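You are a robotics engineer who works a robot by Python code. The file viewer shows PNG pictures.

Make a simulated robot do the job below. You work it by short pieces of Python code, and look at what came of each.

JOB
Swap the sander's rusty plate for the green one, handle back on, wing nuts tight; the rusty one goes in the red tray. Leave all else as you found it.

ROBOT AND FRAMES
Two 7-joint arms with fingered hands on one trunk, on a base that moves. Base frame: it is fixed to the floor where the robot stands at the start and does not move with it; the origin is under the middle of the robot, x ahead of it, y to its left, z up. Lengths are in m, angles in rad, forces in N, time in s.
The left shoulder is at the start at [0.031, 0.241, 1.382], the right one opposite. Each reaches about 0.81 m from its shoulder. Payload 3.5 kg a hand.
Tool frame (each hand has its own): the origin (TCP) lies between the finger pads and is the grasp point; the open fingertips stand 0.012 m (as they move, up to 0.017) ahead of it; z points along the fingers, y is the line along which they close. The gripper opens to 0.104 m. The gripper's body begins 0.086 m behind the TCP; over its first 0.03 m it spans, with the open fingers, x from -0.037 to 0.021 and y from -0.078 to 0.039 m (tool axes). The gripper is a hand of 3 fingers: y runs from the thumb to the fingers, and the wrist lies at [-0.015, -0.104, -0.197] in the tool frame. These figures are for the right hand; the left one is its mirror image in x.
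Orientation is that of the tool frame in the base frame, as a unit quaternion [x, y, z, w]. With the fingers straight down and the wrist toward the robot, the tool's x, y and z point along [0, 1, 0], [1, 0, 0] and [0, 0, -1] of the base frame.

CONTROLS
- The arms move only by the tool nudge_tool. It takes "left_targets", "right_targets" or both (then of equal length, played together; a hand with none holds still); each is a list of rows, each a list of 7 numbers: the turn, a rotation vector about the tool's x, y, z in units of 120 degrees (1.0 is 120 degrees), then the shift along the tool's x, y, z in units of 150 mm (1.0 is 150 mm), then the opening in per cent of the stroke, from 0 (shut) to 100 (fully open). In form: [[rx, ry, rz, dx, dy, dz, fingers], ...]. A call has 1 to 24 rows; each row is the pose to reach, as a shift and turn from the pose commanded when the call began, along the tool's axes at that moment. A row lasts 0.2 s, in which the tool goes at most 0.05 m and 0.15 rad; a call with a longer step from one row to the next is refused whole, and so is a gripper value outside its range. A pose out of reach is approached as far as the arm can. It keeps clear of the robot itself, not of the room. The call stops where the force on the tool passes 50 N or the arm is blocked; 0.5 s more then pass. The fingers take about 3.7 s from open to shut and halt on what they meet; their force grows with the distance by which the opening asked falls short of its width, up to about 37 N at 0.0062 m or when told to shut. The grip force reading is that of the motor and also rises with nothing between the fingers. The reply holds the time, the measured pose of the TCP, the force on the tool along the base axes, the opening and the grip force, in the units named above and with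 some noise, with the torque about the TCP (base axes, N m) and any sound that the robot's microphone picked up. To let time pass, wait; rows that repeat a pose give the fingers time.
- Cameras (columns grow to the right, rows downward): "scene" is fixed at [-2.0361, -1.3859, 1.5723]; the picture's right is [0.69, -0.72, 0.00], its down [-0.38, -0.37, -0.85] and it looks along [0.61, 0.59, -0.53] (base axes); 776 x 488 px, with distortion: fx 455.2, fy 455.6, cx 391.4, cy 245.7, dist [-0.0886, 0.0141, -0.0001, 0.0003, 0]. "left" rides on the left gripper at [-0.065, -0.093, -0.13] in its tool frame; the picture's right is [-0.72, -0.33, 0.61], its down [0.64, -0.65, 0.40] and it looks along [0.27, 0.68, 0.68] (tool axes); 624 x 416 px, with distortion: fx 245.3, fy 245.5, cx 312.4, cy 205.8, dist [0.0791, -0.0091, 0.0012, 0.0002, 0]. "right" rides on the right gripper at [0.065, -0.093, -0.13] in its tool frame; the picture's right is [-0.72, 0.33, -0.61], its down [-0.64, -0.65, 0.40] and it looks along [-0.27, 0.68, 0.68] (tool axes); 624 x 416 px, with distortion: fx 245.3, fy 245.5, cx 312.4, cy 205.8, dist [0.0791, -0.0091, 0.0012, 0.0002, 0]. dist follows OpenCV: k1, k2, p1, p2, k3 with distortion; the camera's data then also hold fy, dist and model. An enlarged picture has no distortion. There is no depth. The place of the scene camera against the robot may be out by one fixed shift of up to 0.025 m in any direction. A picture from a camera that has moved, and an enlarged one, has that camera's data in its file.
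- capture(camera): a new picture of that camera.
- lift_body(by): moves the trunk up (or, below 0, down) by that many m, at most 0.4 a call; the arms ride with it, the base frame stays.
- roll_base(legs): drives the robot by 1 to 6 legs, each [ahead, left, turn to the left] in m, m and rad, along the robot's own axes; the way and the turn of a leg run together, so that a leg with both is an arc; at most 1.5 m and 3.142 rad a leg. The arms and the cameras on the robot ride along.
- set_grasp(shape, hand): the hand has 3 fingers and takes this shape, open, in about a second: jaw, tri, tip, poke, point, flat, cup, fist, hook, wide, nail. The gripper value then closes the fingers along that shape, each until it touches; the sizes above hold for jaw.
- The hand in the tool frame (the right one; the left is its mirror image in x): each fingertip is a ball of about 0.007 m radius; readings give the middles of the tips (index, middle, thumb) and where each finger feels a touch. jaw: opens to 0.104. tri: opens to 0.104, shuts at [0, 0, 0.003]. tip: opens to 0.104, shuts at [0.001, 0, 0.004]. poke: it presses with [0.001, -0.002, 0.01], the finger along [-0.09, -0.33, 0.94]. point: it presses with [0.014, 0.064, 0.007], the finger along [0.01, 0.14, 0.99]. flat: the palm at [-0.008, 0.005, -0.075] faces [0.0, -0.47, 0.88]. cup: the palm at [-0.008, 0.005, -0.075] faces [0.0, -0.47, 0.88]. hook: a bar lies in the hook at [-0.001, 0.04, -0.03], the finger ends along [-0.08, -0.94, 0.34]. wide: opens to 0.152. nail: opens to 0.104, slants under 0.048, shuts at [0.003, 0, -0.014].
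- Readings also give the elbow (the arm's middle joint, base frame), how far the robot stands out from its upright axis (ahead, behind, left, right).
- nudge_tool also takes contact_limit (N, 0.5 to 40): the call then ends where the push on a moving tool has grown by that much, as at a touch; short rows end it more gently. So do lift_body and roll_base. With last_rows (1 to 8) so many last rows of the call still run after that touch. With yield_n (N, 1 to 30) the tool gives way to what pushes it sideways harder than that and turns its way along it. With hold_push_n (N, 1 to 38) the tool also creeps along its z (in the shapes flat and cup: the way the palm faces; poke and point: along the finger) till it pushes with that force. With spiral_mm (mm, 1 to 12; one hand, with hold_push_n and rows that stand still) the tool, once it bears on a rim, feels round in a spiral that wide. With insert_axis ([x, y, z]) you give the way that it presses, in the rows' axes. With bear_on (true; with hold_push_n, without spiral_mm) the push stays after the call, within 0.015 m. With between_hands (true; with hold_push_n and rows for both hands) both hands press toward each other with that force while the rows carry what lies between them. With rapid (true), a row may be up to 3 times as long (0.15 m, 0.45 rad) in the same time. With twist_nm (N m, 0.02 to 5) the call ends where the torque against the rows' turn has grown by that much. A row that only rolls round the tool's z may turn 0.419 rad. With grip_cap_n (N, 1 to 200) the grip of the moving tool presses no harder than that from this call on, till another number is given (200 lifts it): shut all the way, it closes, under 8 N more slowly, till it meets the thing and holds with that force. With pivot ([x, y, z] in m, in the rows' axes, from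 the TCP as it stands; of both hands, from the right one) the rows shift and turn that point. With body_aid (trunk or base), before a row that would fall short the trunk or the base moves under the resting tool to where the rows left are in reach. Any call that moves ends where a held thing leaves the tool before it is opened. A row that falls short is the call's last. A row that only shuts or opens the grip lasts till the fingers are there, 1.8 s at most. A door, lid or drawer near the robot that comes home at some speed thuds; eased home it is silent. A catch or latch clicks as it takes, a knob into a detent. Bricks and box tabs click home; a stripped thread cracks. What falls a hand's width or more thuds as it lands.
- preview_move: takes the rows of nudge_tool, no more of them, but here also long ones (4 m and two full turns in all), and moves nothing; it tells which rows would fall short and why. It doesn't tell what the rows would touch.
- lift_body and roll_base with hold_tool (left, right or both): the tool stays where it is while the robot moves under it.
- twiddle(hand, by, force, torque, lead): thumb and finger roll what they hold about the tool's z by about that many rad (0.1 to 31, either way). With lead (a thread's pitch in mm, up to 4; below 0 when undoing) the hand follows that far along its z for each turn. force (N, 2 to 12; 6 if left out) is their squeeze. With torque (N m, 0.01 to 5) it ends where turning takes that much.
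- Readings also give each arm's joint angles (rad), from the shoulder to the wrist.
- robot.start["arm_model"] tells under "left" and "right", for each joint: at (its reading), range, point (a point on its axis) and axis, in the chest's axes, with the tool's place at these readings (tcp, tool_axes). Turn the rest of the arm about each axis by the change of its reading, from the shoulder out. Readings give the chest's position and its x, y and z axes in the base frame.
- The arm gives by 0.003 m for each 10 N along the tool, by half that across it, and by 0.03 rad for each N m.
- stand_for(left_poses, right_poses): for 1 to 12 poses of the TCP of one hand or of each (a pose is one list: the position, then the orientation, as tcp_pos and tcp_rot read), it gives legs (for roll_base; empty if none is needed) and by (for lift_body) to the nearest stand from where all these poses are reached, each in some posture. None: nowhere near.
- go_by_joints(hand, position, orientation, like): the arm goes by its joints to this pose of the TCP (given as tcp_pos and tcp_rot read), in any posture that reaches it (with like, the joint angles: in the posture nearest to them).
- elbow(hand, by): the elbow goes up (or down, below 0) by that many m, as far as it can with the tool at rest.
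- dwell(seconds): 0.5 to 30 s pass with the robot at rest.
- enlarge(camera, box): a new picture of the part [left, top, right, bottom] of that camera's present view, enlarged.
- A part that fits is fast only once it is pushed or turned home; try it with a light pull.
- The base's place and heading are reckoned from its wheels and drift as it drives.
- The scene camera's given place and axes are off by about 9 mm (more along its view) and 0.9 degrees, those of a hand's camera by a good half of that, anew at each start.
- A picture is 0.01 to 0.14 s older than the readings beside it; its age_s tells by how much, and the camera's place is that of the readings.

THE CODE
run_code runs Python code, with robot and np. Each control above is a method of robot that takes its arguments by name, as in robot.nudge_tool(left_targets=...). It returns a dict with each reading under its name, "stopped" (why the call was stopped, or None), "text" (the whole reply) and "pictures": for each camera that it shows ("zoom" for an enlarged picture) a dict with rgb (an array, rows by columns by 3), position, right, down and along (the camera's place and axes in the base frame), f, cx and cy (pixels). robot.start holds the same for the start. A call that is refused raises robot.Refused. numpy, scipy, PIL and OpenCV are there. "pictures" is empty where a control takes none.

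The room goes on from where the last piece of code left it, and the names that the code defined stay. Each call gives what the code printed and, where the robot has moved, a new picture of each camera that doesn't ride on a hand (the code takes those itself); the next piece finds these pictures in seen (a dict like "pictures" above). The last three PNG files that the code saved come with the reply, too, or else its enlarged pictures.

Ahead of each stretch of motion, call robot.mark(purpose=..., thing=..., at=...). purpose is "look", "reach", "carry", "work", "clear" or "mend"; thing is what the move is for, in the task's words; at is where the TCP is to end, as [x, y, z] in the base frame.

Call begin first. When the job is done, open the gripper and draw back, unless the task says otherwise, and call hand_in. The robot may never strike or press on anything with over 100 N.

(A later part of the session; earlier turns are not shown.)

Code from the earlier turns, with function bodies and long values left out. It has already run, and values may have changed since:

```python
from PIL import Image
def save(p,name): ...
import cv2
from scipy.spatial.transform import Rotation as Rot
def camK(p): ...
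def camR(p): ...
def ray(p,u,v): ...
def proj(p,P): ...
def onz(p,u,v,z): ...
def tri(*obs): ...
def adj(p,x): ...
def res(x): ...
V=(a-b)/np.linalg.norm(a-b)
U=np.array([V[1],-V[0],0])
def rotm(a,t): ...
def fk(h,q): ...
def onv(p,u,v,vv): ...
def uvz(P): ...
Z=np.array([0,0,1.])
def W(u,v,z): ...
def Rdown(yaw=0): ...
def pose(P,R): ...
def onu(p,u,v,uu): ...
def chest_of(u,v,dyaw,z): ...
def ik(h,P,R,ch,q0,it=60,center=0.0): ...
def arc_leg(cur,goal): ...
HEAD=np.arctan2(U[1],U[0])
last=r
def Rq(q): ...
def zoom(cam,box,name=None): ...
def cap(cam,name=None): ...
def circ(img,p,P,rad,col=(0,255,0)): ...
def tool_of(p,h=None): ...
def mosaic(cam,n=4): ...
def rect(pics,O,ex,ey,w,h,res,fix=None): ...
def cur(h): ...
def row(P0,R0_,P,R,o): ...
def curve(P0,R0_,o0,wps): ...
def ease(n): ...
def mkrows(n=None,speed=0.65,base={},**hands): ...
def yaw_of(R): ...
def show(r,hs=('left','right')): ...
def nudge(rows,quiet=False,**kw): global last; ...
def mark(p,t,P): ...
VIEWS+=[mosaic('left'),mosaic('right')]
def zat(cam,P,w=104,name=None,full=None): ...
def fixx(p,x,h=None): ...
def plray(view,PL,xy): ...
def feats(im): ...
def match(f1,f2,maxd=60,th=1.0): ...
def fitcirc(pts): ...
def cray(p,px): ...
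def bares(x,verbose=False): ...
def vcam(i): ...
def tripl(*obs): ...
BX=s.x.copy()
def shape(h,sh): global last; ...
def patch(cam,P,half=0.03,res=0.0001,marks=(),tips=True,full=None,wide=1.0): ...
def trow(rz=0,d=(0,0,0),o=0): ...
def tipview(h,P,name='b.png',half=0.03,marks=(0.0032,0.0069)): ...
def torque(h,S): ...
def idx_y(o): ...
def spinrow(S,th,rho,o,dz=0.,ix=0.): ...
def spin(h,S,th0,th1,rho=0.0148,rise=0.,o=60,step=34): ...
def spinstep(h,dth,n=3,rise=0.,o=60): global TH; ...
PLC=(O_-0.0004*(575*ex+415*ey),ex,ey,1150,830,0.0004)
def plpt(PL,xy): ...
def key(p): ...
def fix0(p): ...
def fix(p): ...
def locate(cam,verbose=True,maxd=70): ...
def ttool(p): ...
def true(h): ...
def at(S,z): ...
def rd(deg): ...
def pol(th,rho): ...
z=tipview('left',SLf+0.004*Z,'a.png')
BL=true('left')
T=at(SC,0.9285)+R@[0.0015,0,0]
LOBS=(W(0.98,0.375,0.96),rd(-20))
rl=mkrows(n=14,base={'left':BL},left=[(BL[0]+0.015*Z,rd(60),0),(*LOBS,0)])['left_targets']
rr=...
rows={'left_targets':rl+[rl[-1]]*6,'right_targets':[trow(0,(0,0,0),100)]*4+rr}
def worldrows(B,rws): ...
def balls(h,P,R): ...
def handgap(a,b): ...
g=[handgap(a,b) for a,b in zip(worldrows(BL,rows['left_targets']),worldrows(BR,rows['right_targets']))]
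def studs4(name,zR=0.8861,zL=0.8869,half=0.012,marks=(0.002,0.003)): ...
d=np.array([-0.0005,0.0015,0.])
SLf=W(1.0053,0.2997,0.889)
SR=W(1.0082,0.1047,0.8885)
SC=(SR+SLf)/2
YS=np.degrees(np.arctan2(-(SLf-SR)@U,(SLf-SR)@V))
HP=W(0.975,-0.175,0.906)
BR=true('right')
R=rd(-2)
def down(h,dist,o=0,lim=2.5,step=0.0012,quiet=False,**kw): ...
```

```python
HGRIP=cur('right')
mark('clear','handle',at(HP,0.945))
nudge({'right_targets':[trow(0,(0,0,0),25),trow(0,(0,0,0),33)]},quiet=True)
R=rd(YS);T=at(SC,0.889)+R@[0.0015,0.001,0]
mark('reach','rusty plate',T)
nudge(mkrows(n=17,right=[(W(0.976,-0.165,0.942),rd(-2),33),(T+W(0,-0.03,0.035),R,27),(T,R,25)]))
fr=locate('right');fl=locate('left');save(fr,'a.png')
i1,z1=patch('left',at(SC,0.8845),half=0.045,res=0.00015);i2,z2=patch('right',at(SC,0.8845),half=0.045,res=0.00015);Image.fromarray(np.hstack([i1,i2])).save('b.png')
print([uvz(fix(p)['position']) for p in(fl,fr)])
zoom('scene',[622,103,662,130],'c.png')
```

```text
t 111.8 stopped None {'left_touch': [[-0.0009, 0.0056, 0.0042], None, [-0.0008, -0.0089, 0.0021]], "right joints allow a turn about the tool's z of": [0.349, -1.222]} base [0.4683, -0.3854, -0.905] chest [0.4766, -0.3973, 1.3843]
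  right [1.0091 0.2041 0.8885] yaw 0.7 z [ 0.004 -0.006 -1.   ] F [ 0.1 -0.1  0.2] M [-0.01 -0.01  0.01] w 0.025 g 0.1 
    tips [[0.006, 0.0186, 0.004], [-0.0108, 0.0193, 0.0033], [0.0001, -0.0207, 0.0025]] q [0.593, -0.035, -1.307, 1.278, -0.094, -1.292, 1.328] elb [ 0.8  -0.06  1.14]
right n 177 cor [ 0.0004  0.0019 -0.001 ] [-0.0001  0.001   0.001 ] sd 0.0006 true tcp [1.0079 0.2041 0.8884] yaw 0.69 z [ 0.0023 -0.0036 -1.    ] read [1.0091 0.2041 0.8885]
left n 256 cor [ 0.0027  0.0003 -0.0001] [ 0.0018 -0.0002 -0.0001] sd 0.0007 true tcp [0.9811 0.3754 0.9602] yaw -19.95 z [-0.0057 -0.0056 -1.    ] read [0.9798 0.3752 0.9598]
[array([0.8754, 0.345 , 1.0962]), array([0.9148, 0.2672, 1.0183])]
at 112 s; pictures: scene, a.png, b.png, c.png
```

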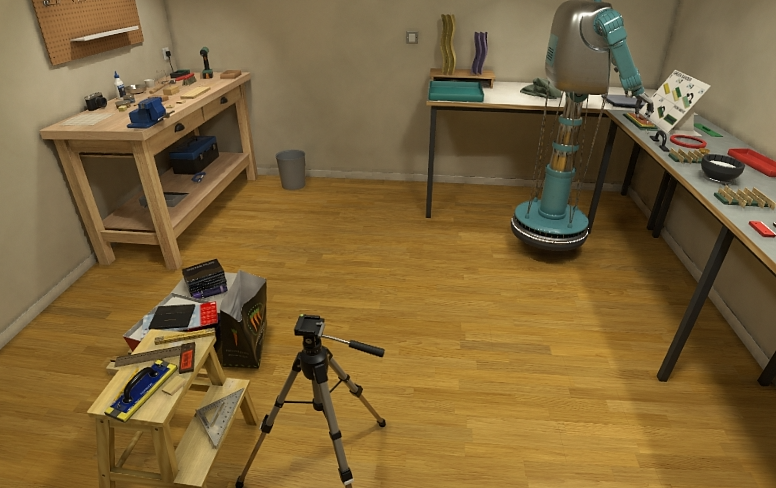

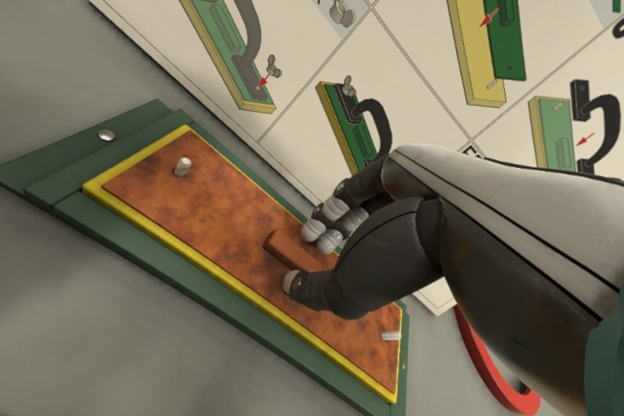

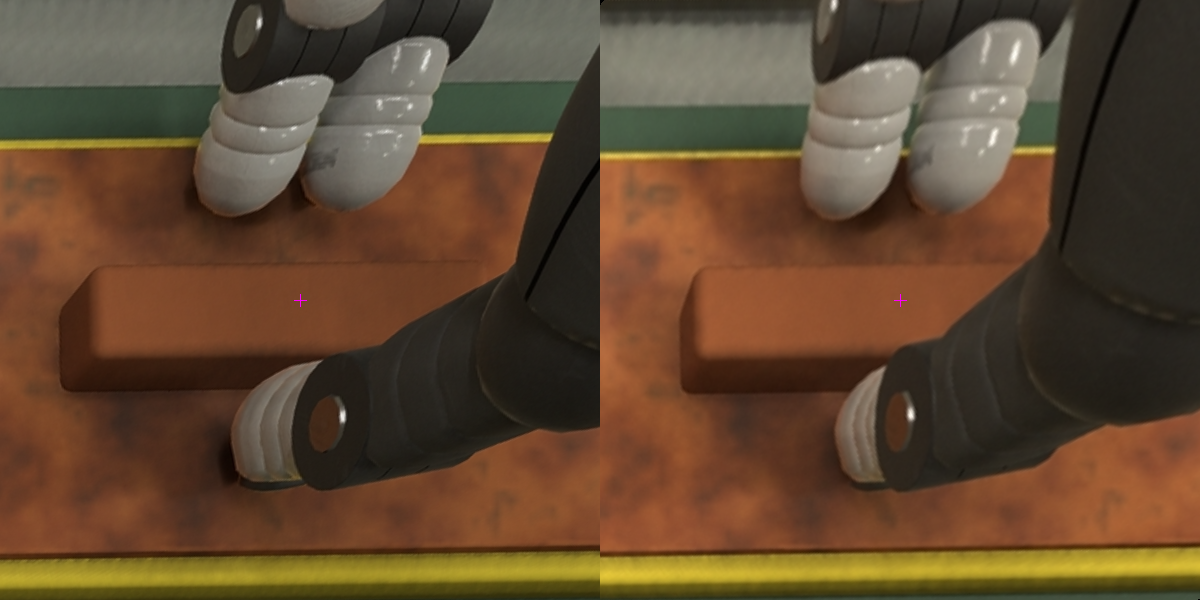

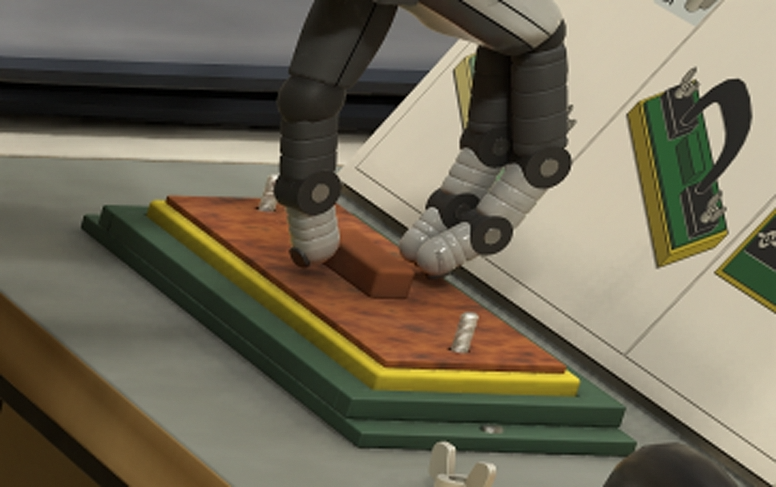

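```python
f1=lambda p:adj(fix0(p),BX[25:31])
b=rect(VIEWS[1],W(1.55,0.2,0.852),-V,-U,1600,700,0.0005,f1);Image.fromarray(b).save('a.png')
zT=zoom('scene',[716,140,776,180],'b.png');zG2=zoom('scene',[630,65,730,140],'c.png')
print(uvz(vcam(1)['position']))
for x,y in((0,0),(1150,0),(0,830),(1150,830)): print(uvz(plpt(PLC,np.array([[x,y]],float))[0]))
```

```text
[ 0.8518 -0.1941  1.2047]
[1.2392 0.45   1.1336]
[ 1.2447 -0.01    1.1305]
[1.0734 0.45   0.846 ]
[ 1.0788 -0.01    0.8429]
at 112 s; pictures: a.png, b.png, c.png
```

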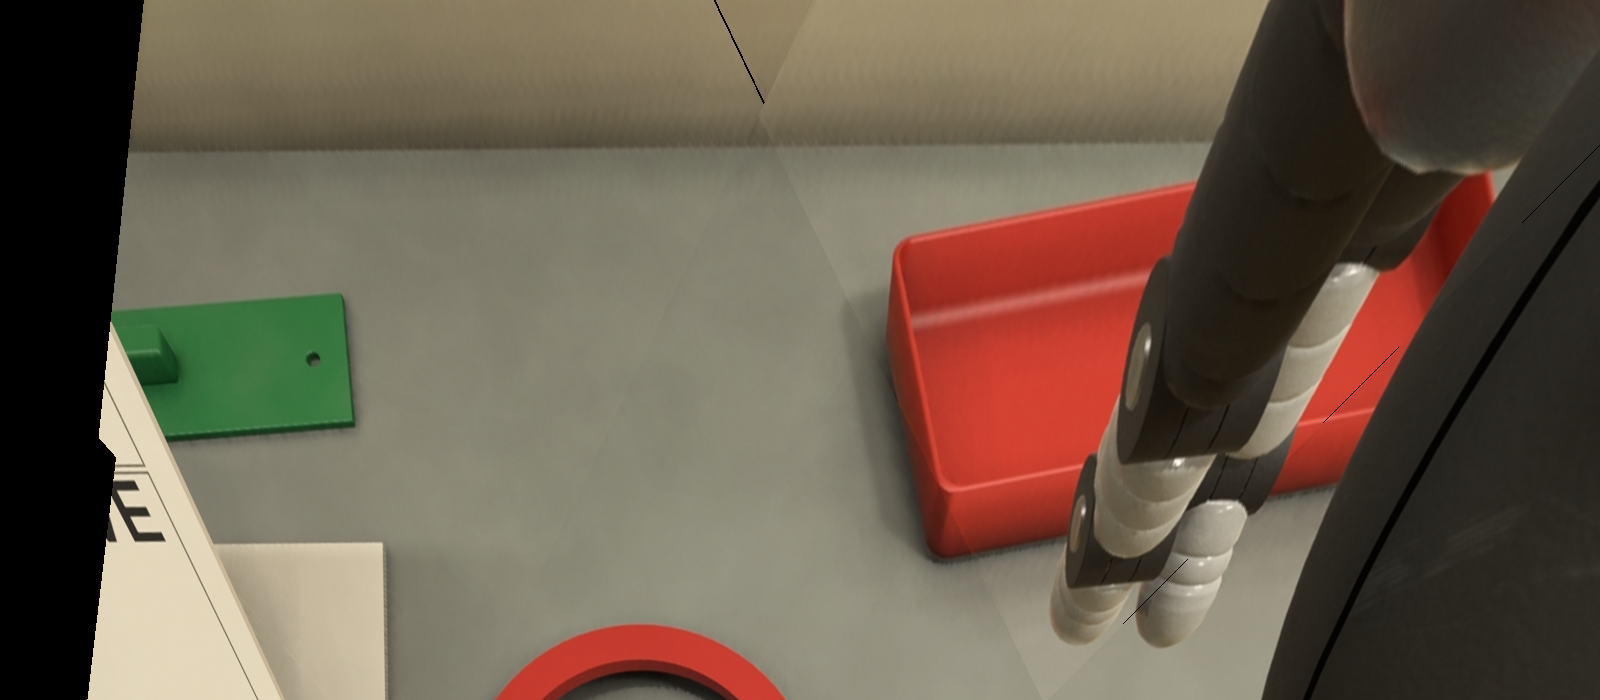

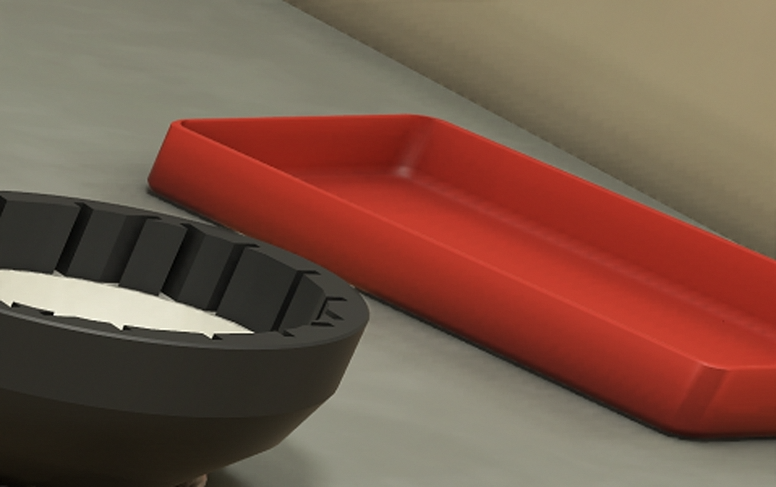

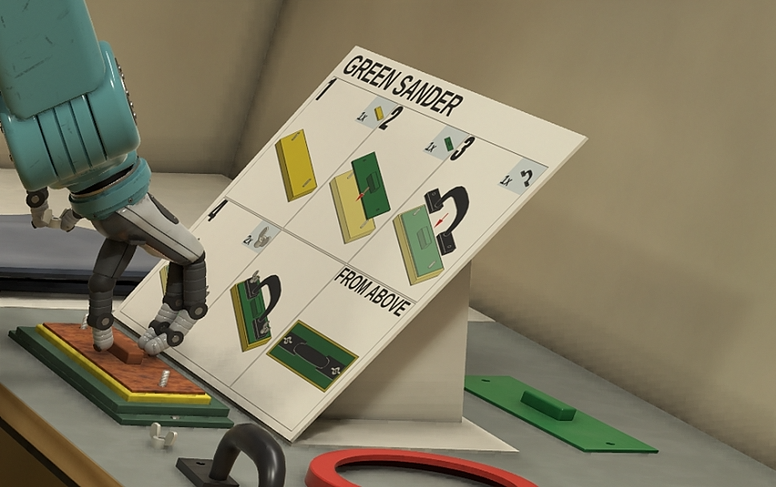

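```python
TRAY=W(1.356,-0.390,0.868);GH=W(1.3705,0.0435,0.852)
CARDPTS=np.array([W(1.083+0.15*a,v,0.852+0.261*a) for a in np.linspace(0,1,31) for v in np.linspace(0.003,0.436,30)]+[W(1.277-0.08*a,0.09,0.852+0.2*a) for a in np.linspace(0,1,20)])
def segd(P,a,b):
    t=np.clip((P-a)@(b-a)/((b-a)@(b-a)),0,1);return np.linalg.norm(P-a-t[:,None]*(b-a),axis=1).min()
def cardgap(h,P,R): return min(np.linalg.norm(CARDPTS-p,axis=1).min()-r_ for p,r_ in balls(h,P,R))
print(uvz(np.r_[last['robot x, y, heading'][:2],0]))
for su,sv,dy,sz in [(0.591,0.135,0,1.383),(0.66,-0.11,60,1.383),(0.66,-0.14,65,1.383),(0.655,-0.08,45,1.30)]:
    ch=chest_of(su,sv,np.radians(dy),sz);q=last['right_joint angles'];print(su,sv,dy,sz)
    for n,P,R in (('mid',W(1.12,-0.18,0.96),rd(6)),('tray',TRAY,rd(10.7)),('drag0',at(GH,0.864)-rd(55)@[0.006,0.0186,0],rd(55)),('drag1',at(GH,0.864)-0.225*V-rd(55)@[0.006,0.0186,0],rd(55)),('grip',W(1.365,-0.085,0.865),rd(2))):
        q,e,m,pts=ik('right',P,R,ch,q,center=0.05)
        print('  ',n,q.round(2),round(e,4),round(m,2),uvz(pts[3]).round(2),'reach %.3f forearm %.3f hand %.3f'%(np.linalg.norm(pts[5]-pts[1]),segd(CARDPTS,pts[3],pts[5]),cardgap('right',P,R)))
```

```text
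[0.5913 0.135  0.    ]
0.591 0.135 0 1.383
   mid [ 0.69  0.85 -0.97  1.49  0.7  -0.81  0.56] 0.0 1.02 [ 0.77 -0.32  1.22] reach 0.465 forearm 0.295 hand 0.154
   tray [ 0.87  0.45 -0.93  0.37  1.64 -0.66 -0.81] 0.2737 0.34 [ 0.87 -0.18  1.22] reach 0.582 forearm 0.304 hand 0.329
   drag0 [ 0.93  0.03 -1.1   0.37  1.57 -0.75 -1.07] 0.2428 0.34 [ 0.88 -0.05  1.23] reach 0.582 forearm 0.094 hand 0.056
   drag1 [ 0.96  0.31 -0.95  0.37  1.69 -0.96 -1.39] 0.2414 0.34 [ 0.89 -0.14  1.24] reach 0.582 forearm 0.221 hand 0.230
   grip [ 1.06  0.08 -1.68  0.22  1.37 -0.32  0.3 ] 0.1354 0.18 [ 0.88 -0.07  1.23] reach 0.581 forearm 0.125 hand 0.067
0.66 -0.11 60 1.383
   mid [ 0.05  1.59 -1.32  2.41 -0.13 -1.34  2.51] 0.0001 0.1 [ 1.15 -0.35  1.36] reach 0.262 forearm 0.295 hand 0.154
   tray [-0.42  1.42 -0.99  1.01 -1.45 -0.33  3.  ] 0.2527 0.0 [ 1.13 -0.36  1.31] reach 0.536 forearm 0.403 hand 0.329
   drag0 [ 0.99  0.97 -1.91  0.82 -0.27  0.14  2.1 ] 0.0002 0.65 [ 1.16 -0.19  1.26] reach 0.555 forearm 0.110 hand 0.056
   drag1 [ 0.08  1.29 -1.02  0.91  0.18  0.38  1.33] 0.0 0.87 [ 1.14 -0.33  1.27] reach 0.547 forearm 0.308 hand 0.230
   grip [ 0.16  1.04 -0.62  1.25  0.36 -0.81  1.52] 0.0 1.2 [ 1.13 -0.29  1.22] reach 0.504 forearm 0.118 hand 0.067
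0.66 -0.14 65 1.383
   mid [ 0.02  1.57 -1.3   2.42 -0.1  -1.4   2.57] 0.0001 0.09 [ 1.17 -0.33  1.36] reach 0.258 forearm 0.295 hand 0.154
   tray [-0.71  1.41 -0.77  1.08 -1.26 -0.39  3.  ] 0.2195 0.0 [ 1.15 -0.36  1.32] reach 0.527 forearm 0.404 hand 0.329
   drag0 [ 0.98  1.02 -1.96  0.85 -0.01  0.1   1.93] 0.0 0.61 [ 1.17 -0.19  1.27] reach 0.552 forearm 0.111 hand 0.056
   drag1 [-0.07  1.33 -0.97  0.98  0.49  0.35  1.12] 0.0 0.94 [ 1.15 -0.33  1.29] reach 0.539 forearm 0.309 hand 0.230
   grip [-0.05  0.93 -0.24  1.27  0.28 -0.88  1.39] 0.0 1.11 [ 1.11 -0.3   1.19] reach 0.501 forearm 0.118 hand 0.067
0.655 -0.08 45 1.3
   mid [ 0.31  1.69 -1.11  2.51  0.22 -1.28  2.05] 0.0248 0.0 [ 1.07 -0.43  1.31] reach 0.235 forearm 0.288 hand 0.154
   tray [ 0.    1.58 -0.98  1.21 -0.04  0.02  2.11] 0.0012 0.89 [ 1.07 -0.43  1.28] reach 0.510 forearm 0.429 hand 0.329
   drag0 [ 0.81  0.75 -0.85  0.88  1.25 -0.68 -0.29] 0.0001 0.84 [ 1.11 -0.24  1.15] reach 0.550 forearm 0.117 hand 0.056
   drag1 [ 0.16  1.06 -0.2   1.05  1.6  -0.77 -0.79] 0.0 1.02 [ 1.07 -0.38  1.15] reach 0.531 forearm 0.313 hand 0.230
   grip [ 0.44  0.86 -0.52  1.33  0.38 -1.06  1.07] 0.0 0.95 [ 1.08 -0.31  1.12] reach 0.492 forearm 0.118 hand 0.067
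at 112 s; pictures: none, as the robot has not moved
```

```python
def simpath(q,keys,n=8):
    for (n0,P0,y0,s0),(n1,P1,y1,s1) in zip(keys,keys[1:]):
        worst=[0,9,9,9]
        for k in np.linspace(0,1,n+1)[1:]:
            s_=np.array(s0)*(1-k)+np.array(s1)*k;P=P0*(1-k)+P1*k;R=rd(y0*(1-k)+y1*k)
            q,e,m,pts=ik('right',P,R,chest_of(s_[0],s_[1],np.radians(s_[2]),s_[3]),q,it=20,center=0.03)
            worst=[max(worst[0],e),min(worst[1],m),min(worst[2],segd(CARDPTS,pts[3],pts[5])),min(worst[3],cardgap('right',P,R))]
        print('  ',n1,q.round(2),np.round(worst,3),uvz(pts[3]).round(2),'reach %.3f'%np.linalg.norm(pts[5]-pts[1]))
s0=(0.591,0.135,0,1.383);MID=W(1.15,-0.30,0.96)
for s1 in [(0.662,-0.09,52,1.383),(0.662,-0.11,58,1.383),(0.662,-0.07,45,1.32)]:
    print(s1);D0=at(GH,0.864)-rd(45)@[0.006,0.0186,0]
    simpath(last['right_joint angles'],[('s',at(SC,0.92),0,s0),('mid',MID,8,s0),('drive',MID,8,s1),('trayup',TRAY+0.06*Z,10.7,s1),('tray',TRAY,10.7,s1),('up',TRAY+0.06*Z,10.7,s1),('drag0',D0,45,s1),('drag1',D0-0.225*V,45,s1),('grip',W(1.365,-0.085,0.865),2,s1),('mid2',W(1.15,-0.2,0.95),0,s1),('back',W(1.15,-0.2,0.95),0,s0),('s',at(SC,0.92),0,s0)])
```

```text
(0.662, -0.09, 52, 1.383)
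   mid [ 0.82  0.88 -1.    1.05  1.26 -0.64 -0.1 ] [0.    0.573 0.247 0.021] [ 0.78 -0.32  1.25] reach 0.531
   drive [ 0.4   1.8  -1.81  2.22 -0.45 -0.92  2.62] [0.    0.291 0.379 0.268] [ 1.09 -0.41  1.42] reach 0.310
   trayup [ 1.77  1.79 -2.57  1.25 -0.83 -0.    2.8 ] [0.097 0.    0.378 0.267] [ 1.08 -0.43  1.35] reach 0.505
   tray [ 2.1   1.9  -2.57  1.16  0.26  0.03  1.57] [0.249 0.    0.402 0.324] [ 1.06 -0.44  1.32] reach 0.517
   up [ 1.8   1.79 -2.57  1.24  0.55 -0.    1.41] [0.225 0.    0.415 0.324] [ 1.08 -0.43  1.35] reach 0.504
   drag0 [ 0.96  0.83 -1.71  0.8   1.45 -0.19  0.31] [0.198 0.    0.095 0.047] [ 1.14 -0.2   1.25] reach 0.556
   drag1 [-0.04  1.07 -0.36  0.98  1.86 -0.38 -0.75] [0.    0.847 0.12  0.051] [ 1.09 -0.36  1.23] reach 0.539
   grip [ 0.24  0.79 -0.38  1.16  0.25 -0.86  1.16] [0.    1.014 0.118 0.067] [ 1.08 -0.28  1.17] reach 0.516
   mid2 [-1.    1.2   0.09  2.29 -0.01 -1.21  1.95] [0.    0.147 0.123 0.038] [ 1.04 -0.45  1.3 ] reach 0.293
   back [ 0.67  0.72 -0.81  1.31  0.65 -0.84  0.49] [0.    0.285 0.282 0.171] [ 0.78 -0.29  1.2 ] reach 0.496
   s [ 0.63 -0.02 -1.3   1.38 -0.05 -1.39  1.3 ] [0.    0.383 0.231 0.006] [ 0.8  -0.07  1.14] reach 0.484
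(0.662, -0.11, 58, 1.383)
   mid [ 0.82  0.88 -1.    1.05  1.26 -0.64 -0.1 ] [0.    0.573 0.247 0.021] [ 0.78 -0.32  1.25] reach 0.531
   drive [ 0.38  1.8  -1.92  2.24 -0.51 -1.01  2.76] [0.    0.245 0.379 0.268] [ 1.12 -0.39  1.42] reach 0.304
   trayup [ 1.71  1.91 -2.57  1.28 -0.42 -0.03  2.37] [0.058 0.    0.379 0.267] [ 1.08 -0.43  1.35] reach 0.500
   tray [ 2.05  2.01 -2.57  1.15  0.28  0.02  1.52] [0.202 0.    0.414 0.324] [ 1.07 -0.44  1.31] reach 0.518
   up [ 1.75  1.94 -2.57  1.28  0.6  -0.03  1.31] [0.188 0.    0.414 0.324] [ 1.08 -0.44  1.34] reach 0.500
   drag0 [ 0.99  0.95 -1.84  0.91  1.09 -0.14  0.81] [0.141 0.    0.096 0.047] [ 1.16 -0.2   1.26] reach 0.547
   drag1 [ 0.45  1.33 -1.52  1.06  0.85  0.22  0.92] [0.    0.917 0.12  0.051] [ 1.15 -0.33  1.29] reach 0.530
   grip [ 0.09  0.85 -0.28  1.23  0.25 -0.88  1.24] [0.    1.002 0.118 0.067] [ 1.09 -0.29  1.18] reach 0.507
   mid2 [-0.85  0.4   0.39  2.32 -0.03 -1.2   1.15] [0.    0.197 0.123 0.038] [ 0.89 -0.44  1.19] reach 0.286
   back [ 0.58  0.65 -0.62  1.31  0.59 -0.9   0.38] [0.    0.253 0.282 0.171] [ 0.77 -0.28  1.18] reach 0.496
   s [ 0.62 -0.02 -1.28  1.38 -0.06 -1.39  1.29] [0.    0.38  0.231 0.006] [ 0.8  -0.07  1.14] reach 0.484
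(0.662, -0.07, 45, 1.32)
   mid [ 0.82  0.88 -1.    1.05  1.26 -0.64 -0.1 ] [0.    0.573 0.247 0.021] [ 0.78 -0.32  1.25] reach 0.531
   drive [ 0.58  2.   -1.71  2.35 -0.21 -0.73  2.26] [0.    0.16  0.379 0.268] [ 1.02 -0.46  1.4 ] reach 0.277
   trayup [ 0.21  1.71 -1.22  1.33  0.42  0.03  1.7 ] [0.    0.262 0.379 0.267] [ 1.07 -0.43  1.34] reach 0.492
   tray [ 0.25  1.53 -1.28  1.15  0.91  0.06  1.16] [0.    0.875 0.426 0.324] [ 1.08 -0.42  1.28] reach 0.518
   up [ 0.1   1.72 -1.14  1.33  0.88  0.04  1.27] [0.    0.846 0.426 0.324] [ 1.08 -0.42  1.34] reach 0.492
   drag0 [ 0.72  0.77 -0.85  0.99  0.98 -0.64  0.12] [0.    0.893 0.1   0.047] [ 1.11 -0.24  1.15] reach 0.537
   drag1 [ 0.14  1.19 -0.51  1.15  1.67 -0.47 -0.49] [0.    1.024 0.122 0.051] [ 1.08 -0.38  1.2 ] reach 0.518
   grip [ 0.41  0.88 -0.57  1.32  0.37 -1.    1.13] [0.    1.008 0.118 0.067] [ 1.08 -0.3   1.14] reach 0.494
   mid2 [ 0.02  1.7  -0.93  2.43  0.17 -1.19  2.2 ] [0.    0.084 0.123 0.038] [ 1.08 -0.42  1.34] reach 0.257
   back [ 0.73  0.76 -0.94  1.31  0.68 -0.8   0.56] [0.    0.176 0.282 0.171] [ 0.79 -0.3   1.21] reach 0.496
   s [ 0.64 -0.02 -1.31  1.38 -0.04 -1.39  1.31] [0.    0.386 0.231 0.006] [ 0.8  -0.07  1.14] reach 0.484
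at 112 s; pictures: none, as the robot has not moved
```

```python
mark('work','rusty plate',at(SC,0.91))
d=np.array([-0.0005,0.,0.0032])
nudge({'right_targets':[trow(0,d*0.7,22),trow(0,d,20),trow(0,d,0),trow(0,d,0),trow(0,d,0)]},grip_cap_n=16)
locate('right');zoom('scene',[622,103,662,130],'a.png')
if last['stopped'] is None and last['right_mean force'][2]<3:
    nudge({'right_targets':[trow(0,(0,0,-z_),0) for z_ in (0.002,0.005,0.009,0.014,0.02,0.025)]},contact_limit=8)
save(locate('right'),'b.png');zoom('scene',[622,103,662,130],'c.png')
```

```text
t 113.4 stopped None {'left_mean force': [0.36, 0.1, -0.39], 'left_touch': [[-0.0013, 0.0064, 0.0042], None, [-0.0004, -0.0071, 0.003]], 'right_mean force': [-1.35, 2.25, 0.0], 'right_touch': [[0.0064, 0.0062, 0.0031], [-0.0104, 0.0068, 0.002], [0.0003, -0.0067, 0.0027]], "right joints allow a turn about the tool's z of": [0.349, -1.222]} base [0.4683, -0.3854, -0.905] chest [0.4765, -0.397, 1.3848]
  right [1.0073 0.2044 0.8845] yaw 0.7 z [ 0.003 -0.005 -1.   ] F [-2.1  0.5  0.9] M [ 0.01 -0.02  0.  ] w 0.0153 g 15.4 
    tips [[0.0059, 0.0118, 0.0029], [-0.0108, 0.014, 0.0022], [0.0003, -0.012, 0.002]] q [0.611, -0.03, -1.339, 1.265, -0.075, -1.279, 1.358] elb [ 0.8  -0.07  1.14]
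right n 191 cor [-0.0011  0.0003 -0.001 ] [-0.0003  0.0003  0.0017] sd 0.0008 true tcp [1.0074 0.2034 0.8846] yaw 0.69 z [ 0.0025 -0.0021 -1.    ] read [1.0073 0.2044 0.8845]
t 115.0 stopped None {'left_touch': [[-0.0013, 0.0071, 0.0047], None, [-0.0013, -0.0082, 0.0023]], 'right_touch': [[0.0049, 0.0075, 0.0038], [-0.0111, 0.0077, 0.0032], [-0.0001, -0.0064, 0.0029]], "right joints allow a turn about the tool's z of": [0.349, -2.094]} base [0.4683, -0.3854, -0.905] chest [0.4767, -0.3974, 1.3848]
  right [1.0077 0.2036 0.9086] yaw 0.7 z [ 0.003 -0.005 -1.   ] F [ 0.2 -0.5 -3.4] M [ 0.   -0.03 -0.03] w 0.0144 g 15.7 
    tips [[0.0055, 0.0122, 0.0035], [-0.0106, 0.0126, 0.0026], [0.0001, -0.0109, 0.002]] q [0.625, -0.01, -1.316, 1.36, -0.054, -1.356, 1.325] elb [ 0.8  -0.07  1.14]
right n 219 cor [0.0003 0.0015 0.0004] [-0.0001  0.002   0.    ] sd 0.0006 true tcp [1.0086 0.2023 0.9094] yaw 0.67 z [ 0.002  -0.0026 -1.    ] read [1.0077 0.2036 0.9086]
at 115 s; pictures: scene, a.png, b.png, c.png
```

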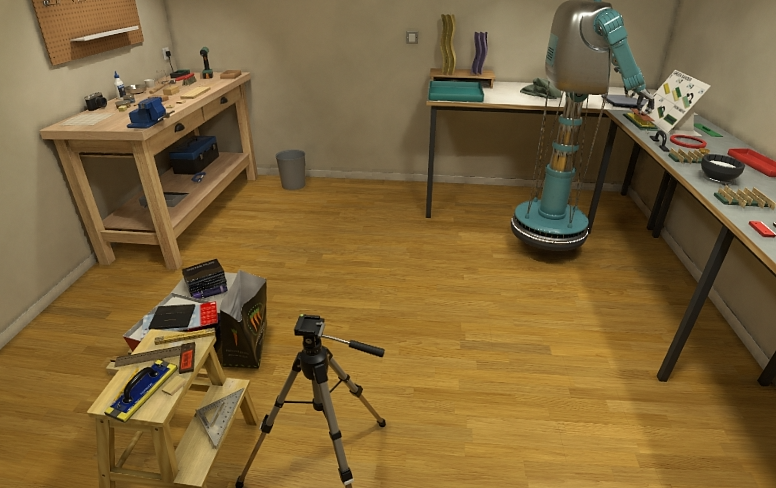

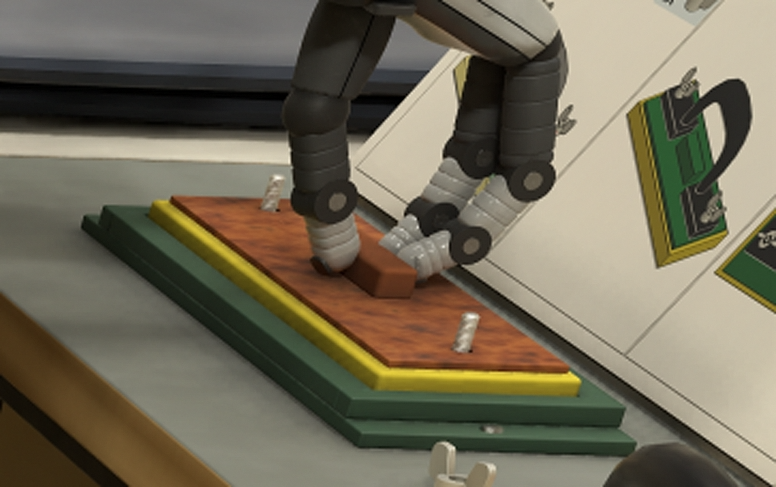

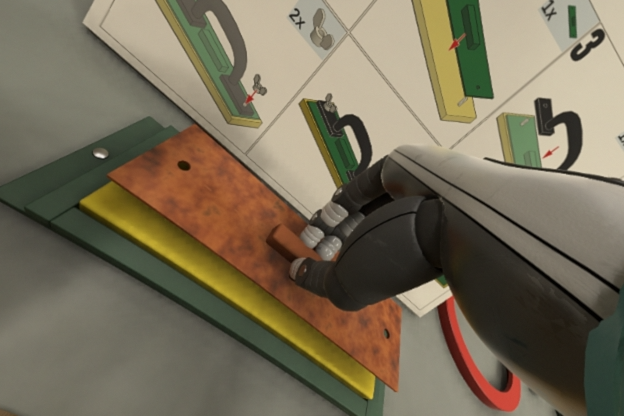

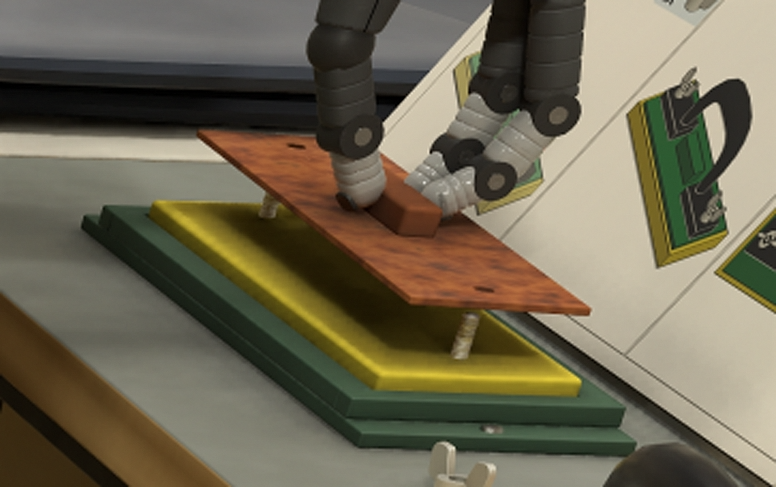

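```python
MID=W(1.15,-0.31,0.945)
mark('carry','rusty plate',TRAY)
rows=mkrows(n=20,right=[(W(1.012,0.18,0.935),rd(1),0),(W(1.04,-0.09,0.955),rd(6),0),(MID,rd(10),0)])
print(robot.preview_move(**rows)['text'].split('\n')[0])
nudge(rows)
cap('right','a.png');zoom('scene',[630,60,776,190],'c.png');save(locate('left'),'b.png')
```

```text
every row is in reach
t 119.4 stopped None {'left_touch': [[-0.0023, 0.0058, 0.0047], None, [-0.0017, -0.0076, 0.0031]], 'right_touch': [[0.006, 0.0065, 0.0036], [-0.0103, 0.0083, 0.0032], [-0.0001, -0.0064, 0.0017]], "right joints allow a turn about the tool's z of": [0.0, 0.0]} base [0.4683, -0.3854, -0.905] chest [0.4767, -0.3977, 1.3843]
  right [ 1.1504 -0.311   0.9439] yaw 10.1 z [-0.002  0.    -1.   ] F [-0.3  0.1 -4.1] M [-0.01  0.01  0.  ] w 0.0127 g 15.9 
    tips [[0.0065, 0.0111, 0.0031], [-0.0106, 0.0126, 0.0026], [-0.0004, -0.0119, 0.0021]] q [0.873, 0.897, -1.148, 0.96, 1.478, -0.552, -0.264] elb [ 0.8  -0.32  1.25]
left n 375 cor [ 0.0019  0.     -0.    ] [ 0.0017 -0.0001 -0.0003] sd 0.0006 true tcp [0.9814 0.3752 0.9599] yaw -19.95 z [-0.0051 -0.0059 -1.    ] read [0.98   0.3749 0.9597]
at 119 s; pictures: scene, a.png, c.png, b.png
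```

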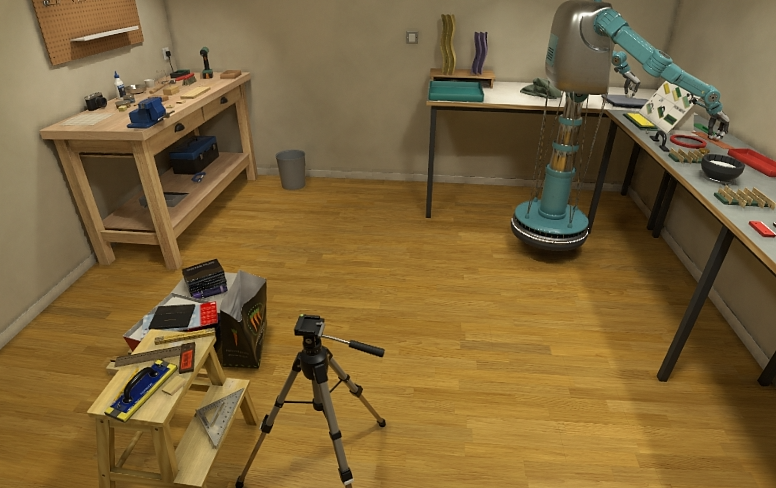

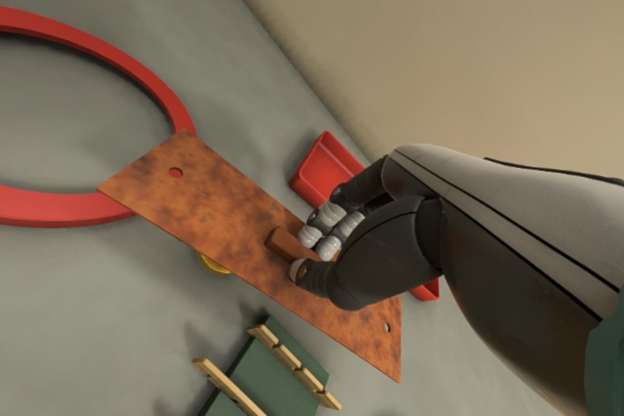

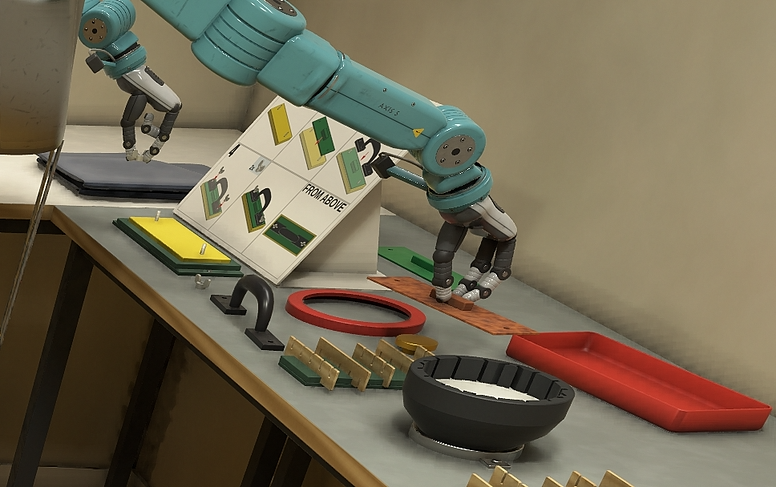

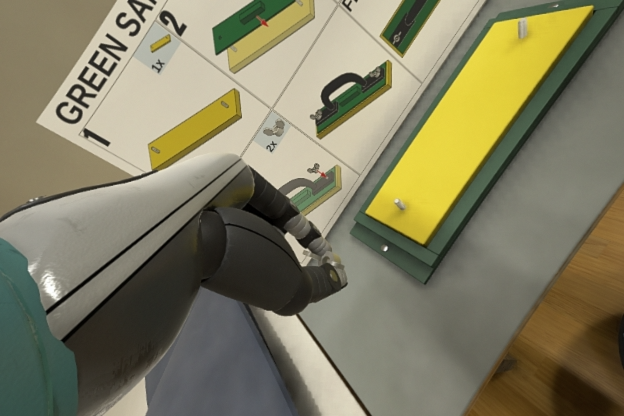

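```python
STAND0=list(last['robot x, y, heading'])
last=robot.lift_body(by=-0.06,hold_tool='both');show(last)
G=W(0.66,-0.07,0);leg=arc_leg(last['robot x, y, heading'],[G[0],G[1],HEAD+np.radians(45)]);print(leg)
if last['stopped'] is None:
    last=robot.roll_base(legs=[leg],hold_tool='right');show(last)
print(uvz(np.r_[last['robot x, y, heading'][:2],0]),np.degrees(last['robot x, y, heading'][2]-HEAD))
cap('right','a.png');cap('left','b.png')
```

```text
t 121.0 stopped None {'left_touch': [[-0.0013, 0.0059, 0.0038], None, [-0.0004, -0.0079, 0.0028]], 'right_touch': [[0.0071, 0.0069, 0.0029], [-0.0109, 0.0068, 0.0032], [0.0009, -0.0066, 0.0016]]} base [0.4683, -0.3854, -0.905] chest [0.4823, -0.4056, 1.3228]
  left [0.9798 0.3759 0.9606] yaw -20.0 z [-0.004 -0.007 -1.   ] F [-0.1  1.  -0.4] M [-0.05  0.04 -0.03] w 0.0074 g 12.0 
    tips [[-0.0007, 0.0102, 0.0041], [0.0083, -0.0035, -0.0581], [-0.001, -0.013, 0.0031]] q [0.236, 0.993, -0.592, 2.231, 0.583, -1.094, 0.571] elb [0.68 0.62 1.15]
  right [ 1.1498 -0.3102  0.946 ] yaw 10.0 z [ 0.  0. -1.] F [-0.3  0.2 -3.4] M [-0.03 -0.01  0.02] w 0.0127 g 16.0 
    tips [[0.0065, 0.0111, 0.0031], [-0.0106, 0.0119, 0.0034], [0.0015, -0.0127, 0.0021]] q [0.976, 1.054, -1.19, 1.211, 1.382, -0.639, -0.056] elb [ 0.79 -0.35  1.22]
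[-0.01624463255728112, -0.2211770754206345, 0.7772990547009588]
t 127.9 stopped None {'left_touch': [[-0.0014, 0.0064, 0.0031], None, [-0.0015, -0.0083, 0.0032]], 'right_touch': [[0.0069, 0.0068, 0.0026], [-0.0108, 0.006, 0.0022], [0.0007, -0.0069, 0.0031]]} base [0.3525, -0.5651, -0.132] chest [0.3732, -0.5696, 1.323]
  left [0.7706 0.3732 0.9598] yaw 24.6 z [ 0.001 -0.006 -1.   ] F [-0.1 -0.2 -0.4] M [-0.02  0.02 -0.03] w 0.0074 g 11.5 
    tips [[-0.0007, 0.0102, 0.0041], [0.0083, -0.0035, -0.0581], [-0.001, -0.013, 0.0031]] q [0.236, 0.993, -0.592, 2.229, 0.583, -1.093, 0.569] elb [0.39 0.34 1.15]
  right [ 1.1496 -0.3089  0.9444] yaw 10.1 z [-0.003  0.005 -1.   ] F [ 0.1  0.  -3.8] M [-0.02  0.    0.03] w 0.0122 g 16.1 
    tips [[0.0065, 0.0111, 0.0031], [-0.0104, 0.0121, 0.0021], [0.001, -0.0113, 0.0034]] q [0.852, 2.012, -1.983, 2.292, -0.293, -0.658, 2.197] elb [ 1.01 -0.47  1.39]
[ 0.6627 -0.0665  0.    ] 44.75368230973918
at 128 s; pictures: scene, a.png, b.png
```

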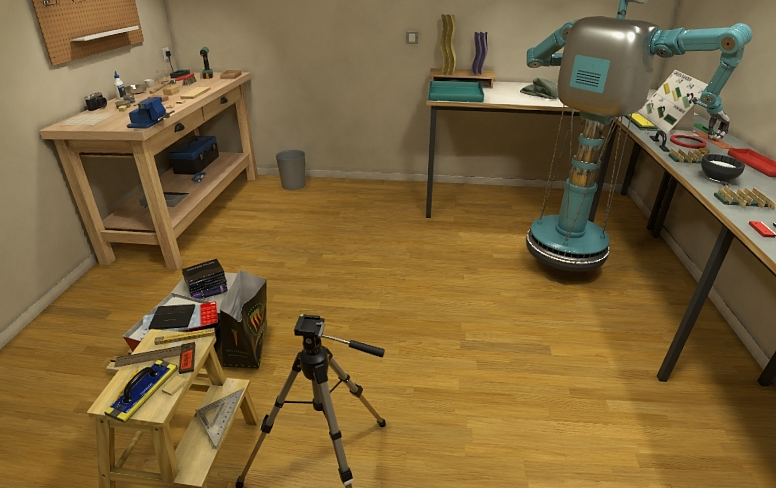

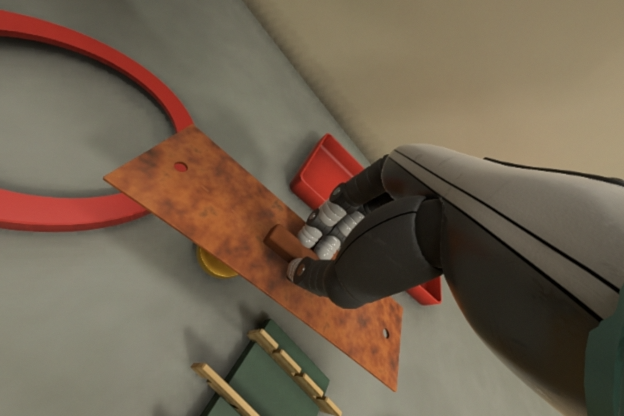

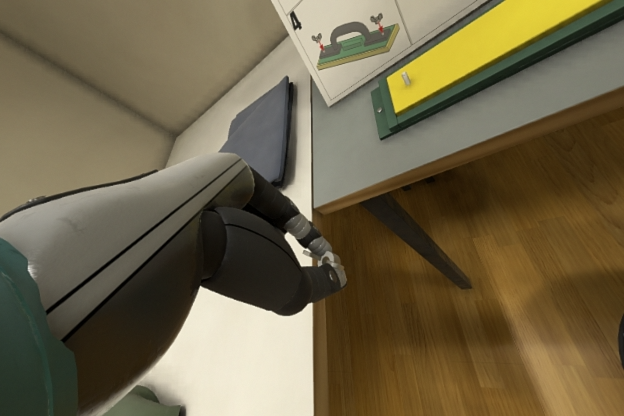

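```python
rows=mkrows(n=11,right=[(W(1.31,-0.372,0.93),rd(10.7),0),(at(TRAY,0.905),rd(10.7),0)])
pv=robot.preview_move(**rows)['text'];print(pv)
def topview(cam,C,hu,hv,res,name=None,n=3):
    im=rect(mosaic(cam,n),C+hu*U+hv*V,-V,-U,int(2*hv/res),int(2*hu/res),res,fix)
    cv2.drawMarker(im,(int(hv/res),int(hu/res)),(255,0,255),cv2.MARKER_CROSS,12,1)
    if name: Image.fromarray(im).save(name)
    return im
if pv.startswith('every'):
    nudge(rows);p=cap('right','a.png');print(uvz(fix(p)['position']));topview('right',at(TRAY,0.878),0.11,0.18,0.0003,'b.png');zoom('scene',[700,120,776,180],'c.png')
```

```text
every row is in reach
right fingertips at the last pose, as now bent (base frame): [[0.533, -1.314, 0.902], [0.522, -1.327, 0.902], [0.512, -1.303, 0.902]]
t 130.6 stopped None {'left_touch': [[-0.001, 0.0061, 0.0041], None, [-0.0012, -0.0084, 0.0034]], 'right_touch': [[0.0069, 0.0076, 0.0028], [-0.0098, 0.0063, 0.0032], [0.0013, -0.007, 0.0014]], "right joints allow a turn about the tool's z of": [0.0, 0.0]} base [0.3525, -0.5651, -0.132] chest [0.3736, -0.5696, 1.323]
  right [ 1.3563 -0.3894  0.9051] yaw 10.8 z [ 0.001 -0.002 -1.   ] F [ 0.3  0.2 -3. ] M [ 0.01 -0.02 -0.01] w 0.0126 g 15.9 
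    tips [[0.0065, 0.0111, 0.0031], [-0.0104, 0.0121, 0.0021], [0.0007, -0.0119, 0.003]] q [0.922, 1.653, -1.874, 1.283, -0.058, 0.019, 2.1] elb [ 1.08 -0.43  1.32]
[ 1.2545 -0.3452  1.0351]
at 131 s; pictures: scene, a.png, b.png, c.png
```

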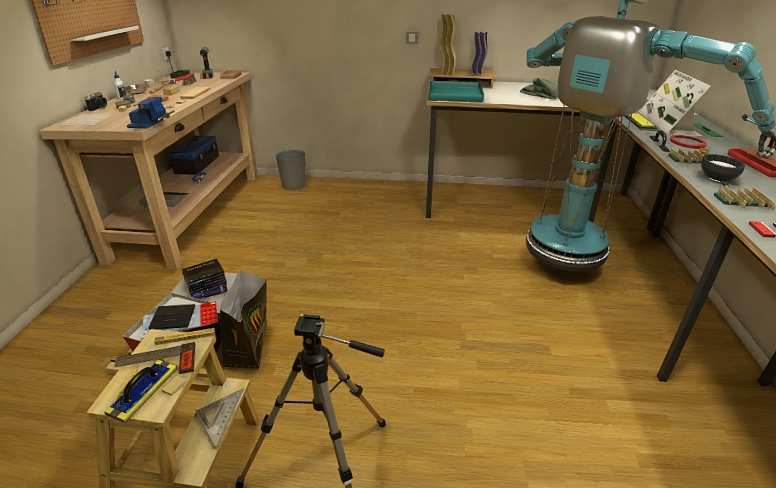

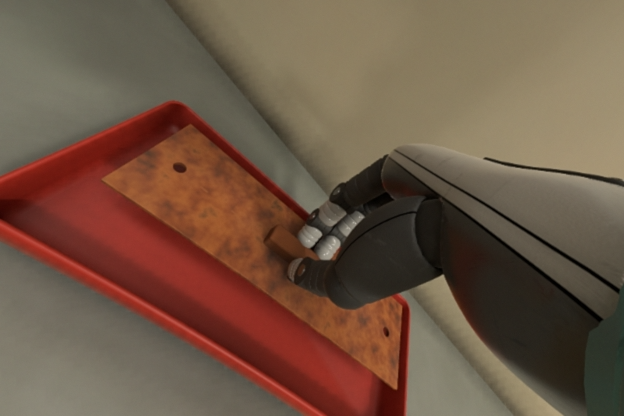

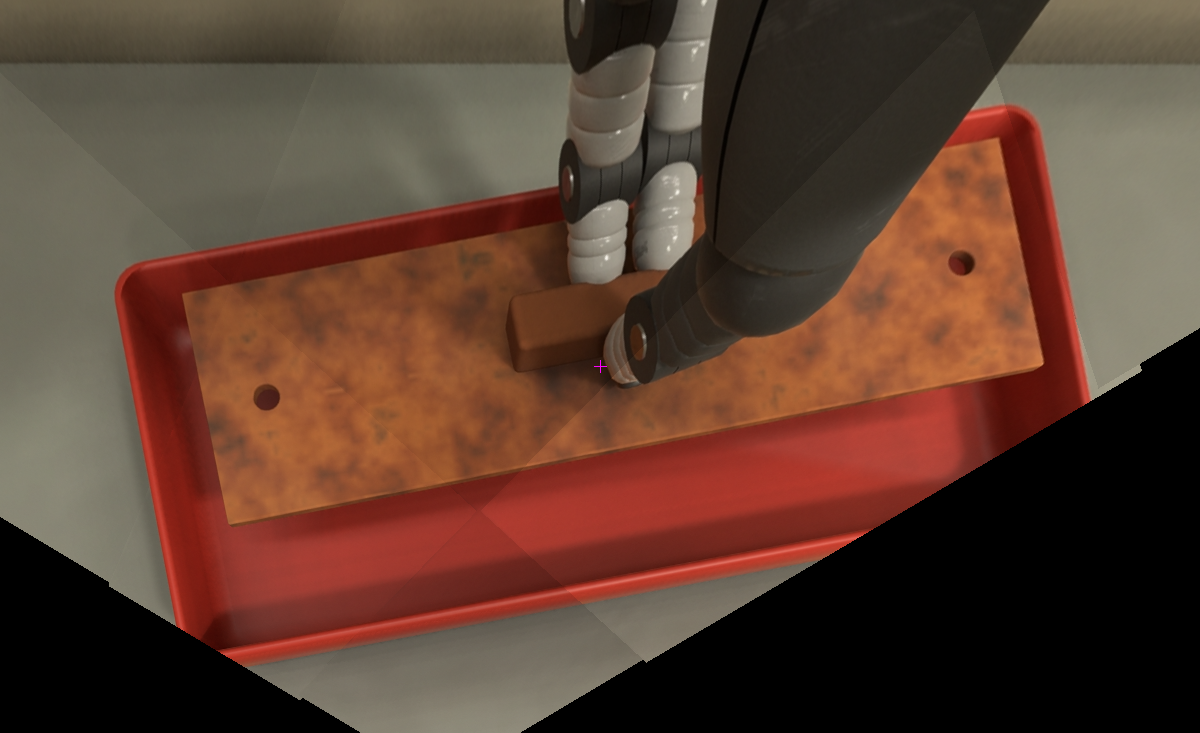

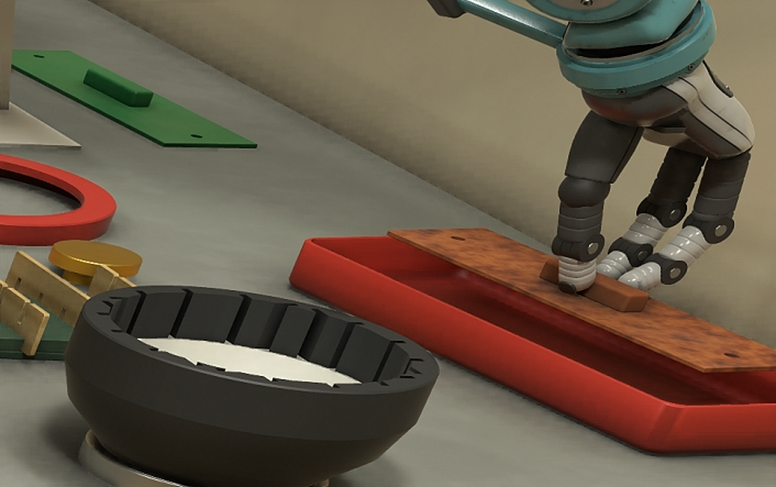

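```python
TRAY=W(1.349,-0.392,0.868)
nudge(mkrows(n=4,right=[(at(TRAY,0.876),rd(10.6),0)]),quiet=True)
down('right',0.014,step=0.002,lim=4.5)
cap('right','a.png');zoom('scene',[700,120,776,180],'c.png')
```

```text
t 134.9 stopped stopped in row 6 (right hand): the force on the tool changed by as much as was asked; the commanded pose now lies on the row's line, as far along as the tool got {'left_touch': [[-0.0005, 0.0072, 0.0037], None, [-0.0007, -0.0077, 0.0024]], 'right_touch': [[0.0074, 0.006, 0.003], [-0.0096, 0.0073, 0.0026], [0.0005, -0.0077, 0.0012]], "right joints allow a turn about the tool's z of": [0.0, 0.0], 'stopped in row 6 (right hand)': "the force on the tool changed by as much as was asked; the commanded pose now lies on the row's line, as far along as the tool got"} base [0.3525, -0.5651, -0.132] chest [0.3735, -0.5693, 1.3233]
  right [ 1.3492 -0.3934  0.8682] yaw 10.2 z [-0.006  0.001 -1.   ] F [ 0.2 -0.  -1.7] M [0.03 0.03 0.  ] w 0.0126 g 15.9 
    tips [[0.0065, 0.0111, 0.0031], [-0.0104, 0.0121, 0.0021], [0.0007, -0.0119, 0.003]] q [0.609, 1.557, -1.691, 1.192, 1.417, 0.106, 0.702] elb [ 1.09 -0.41  1.29]
at 135 s; pictures: scene, a.png, c.png
```

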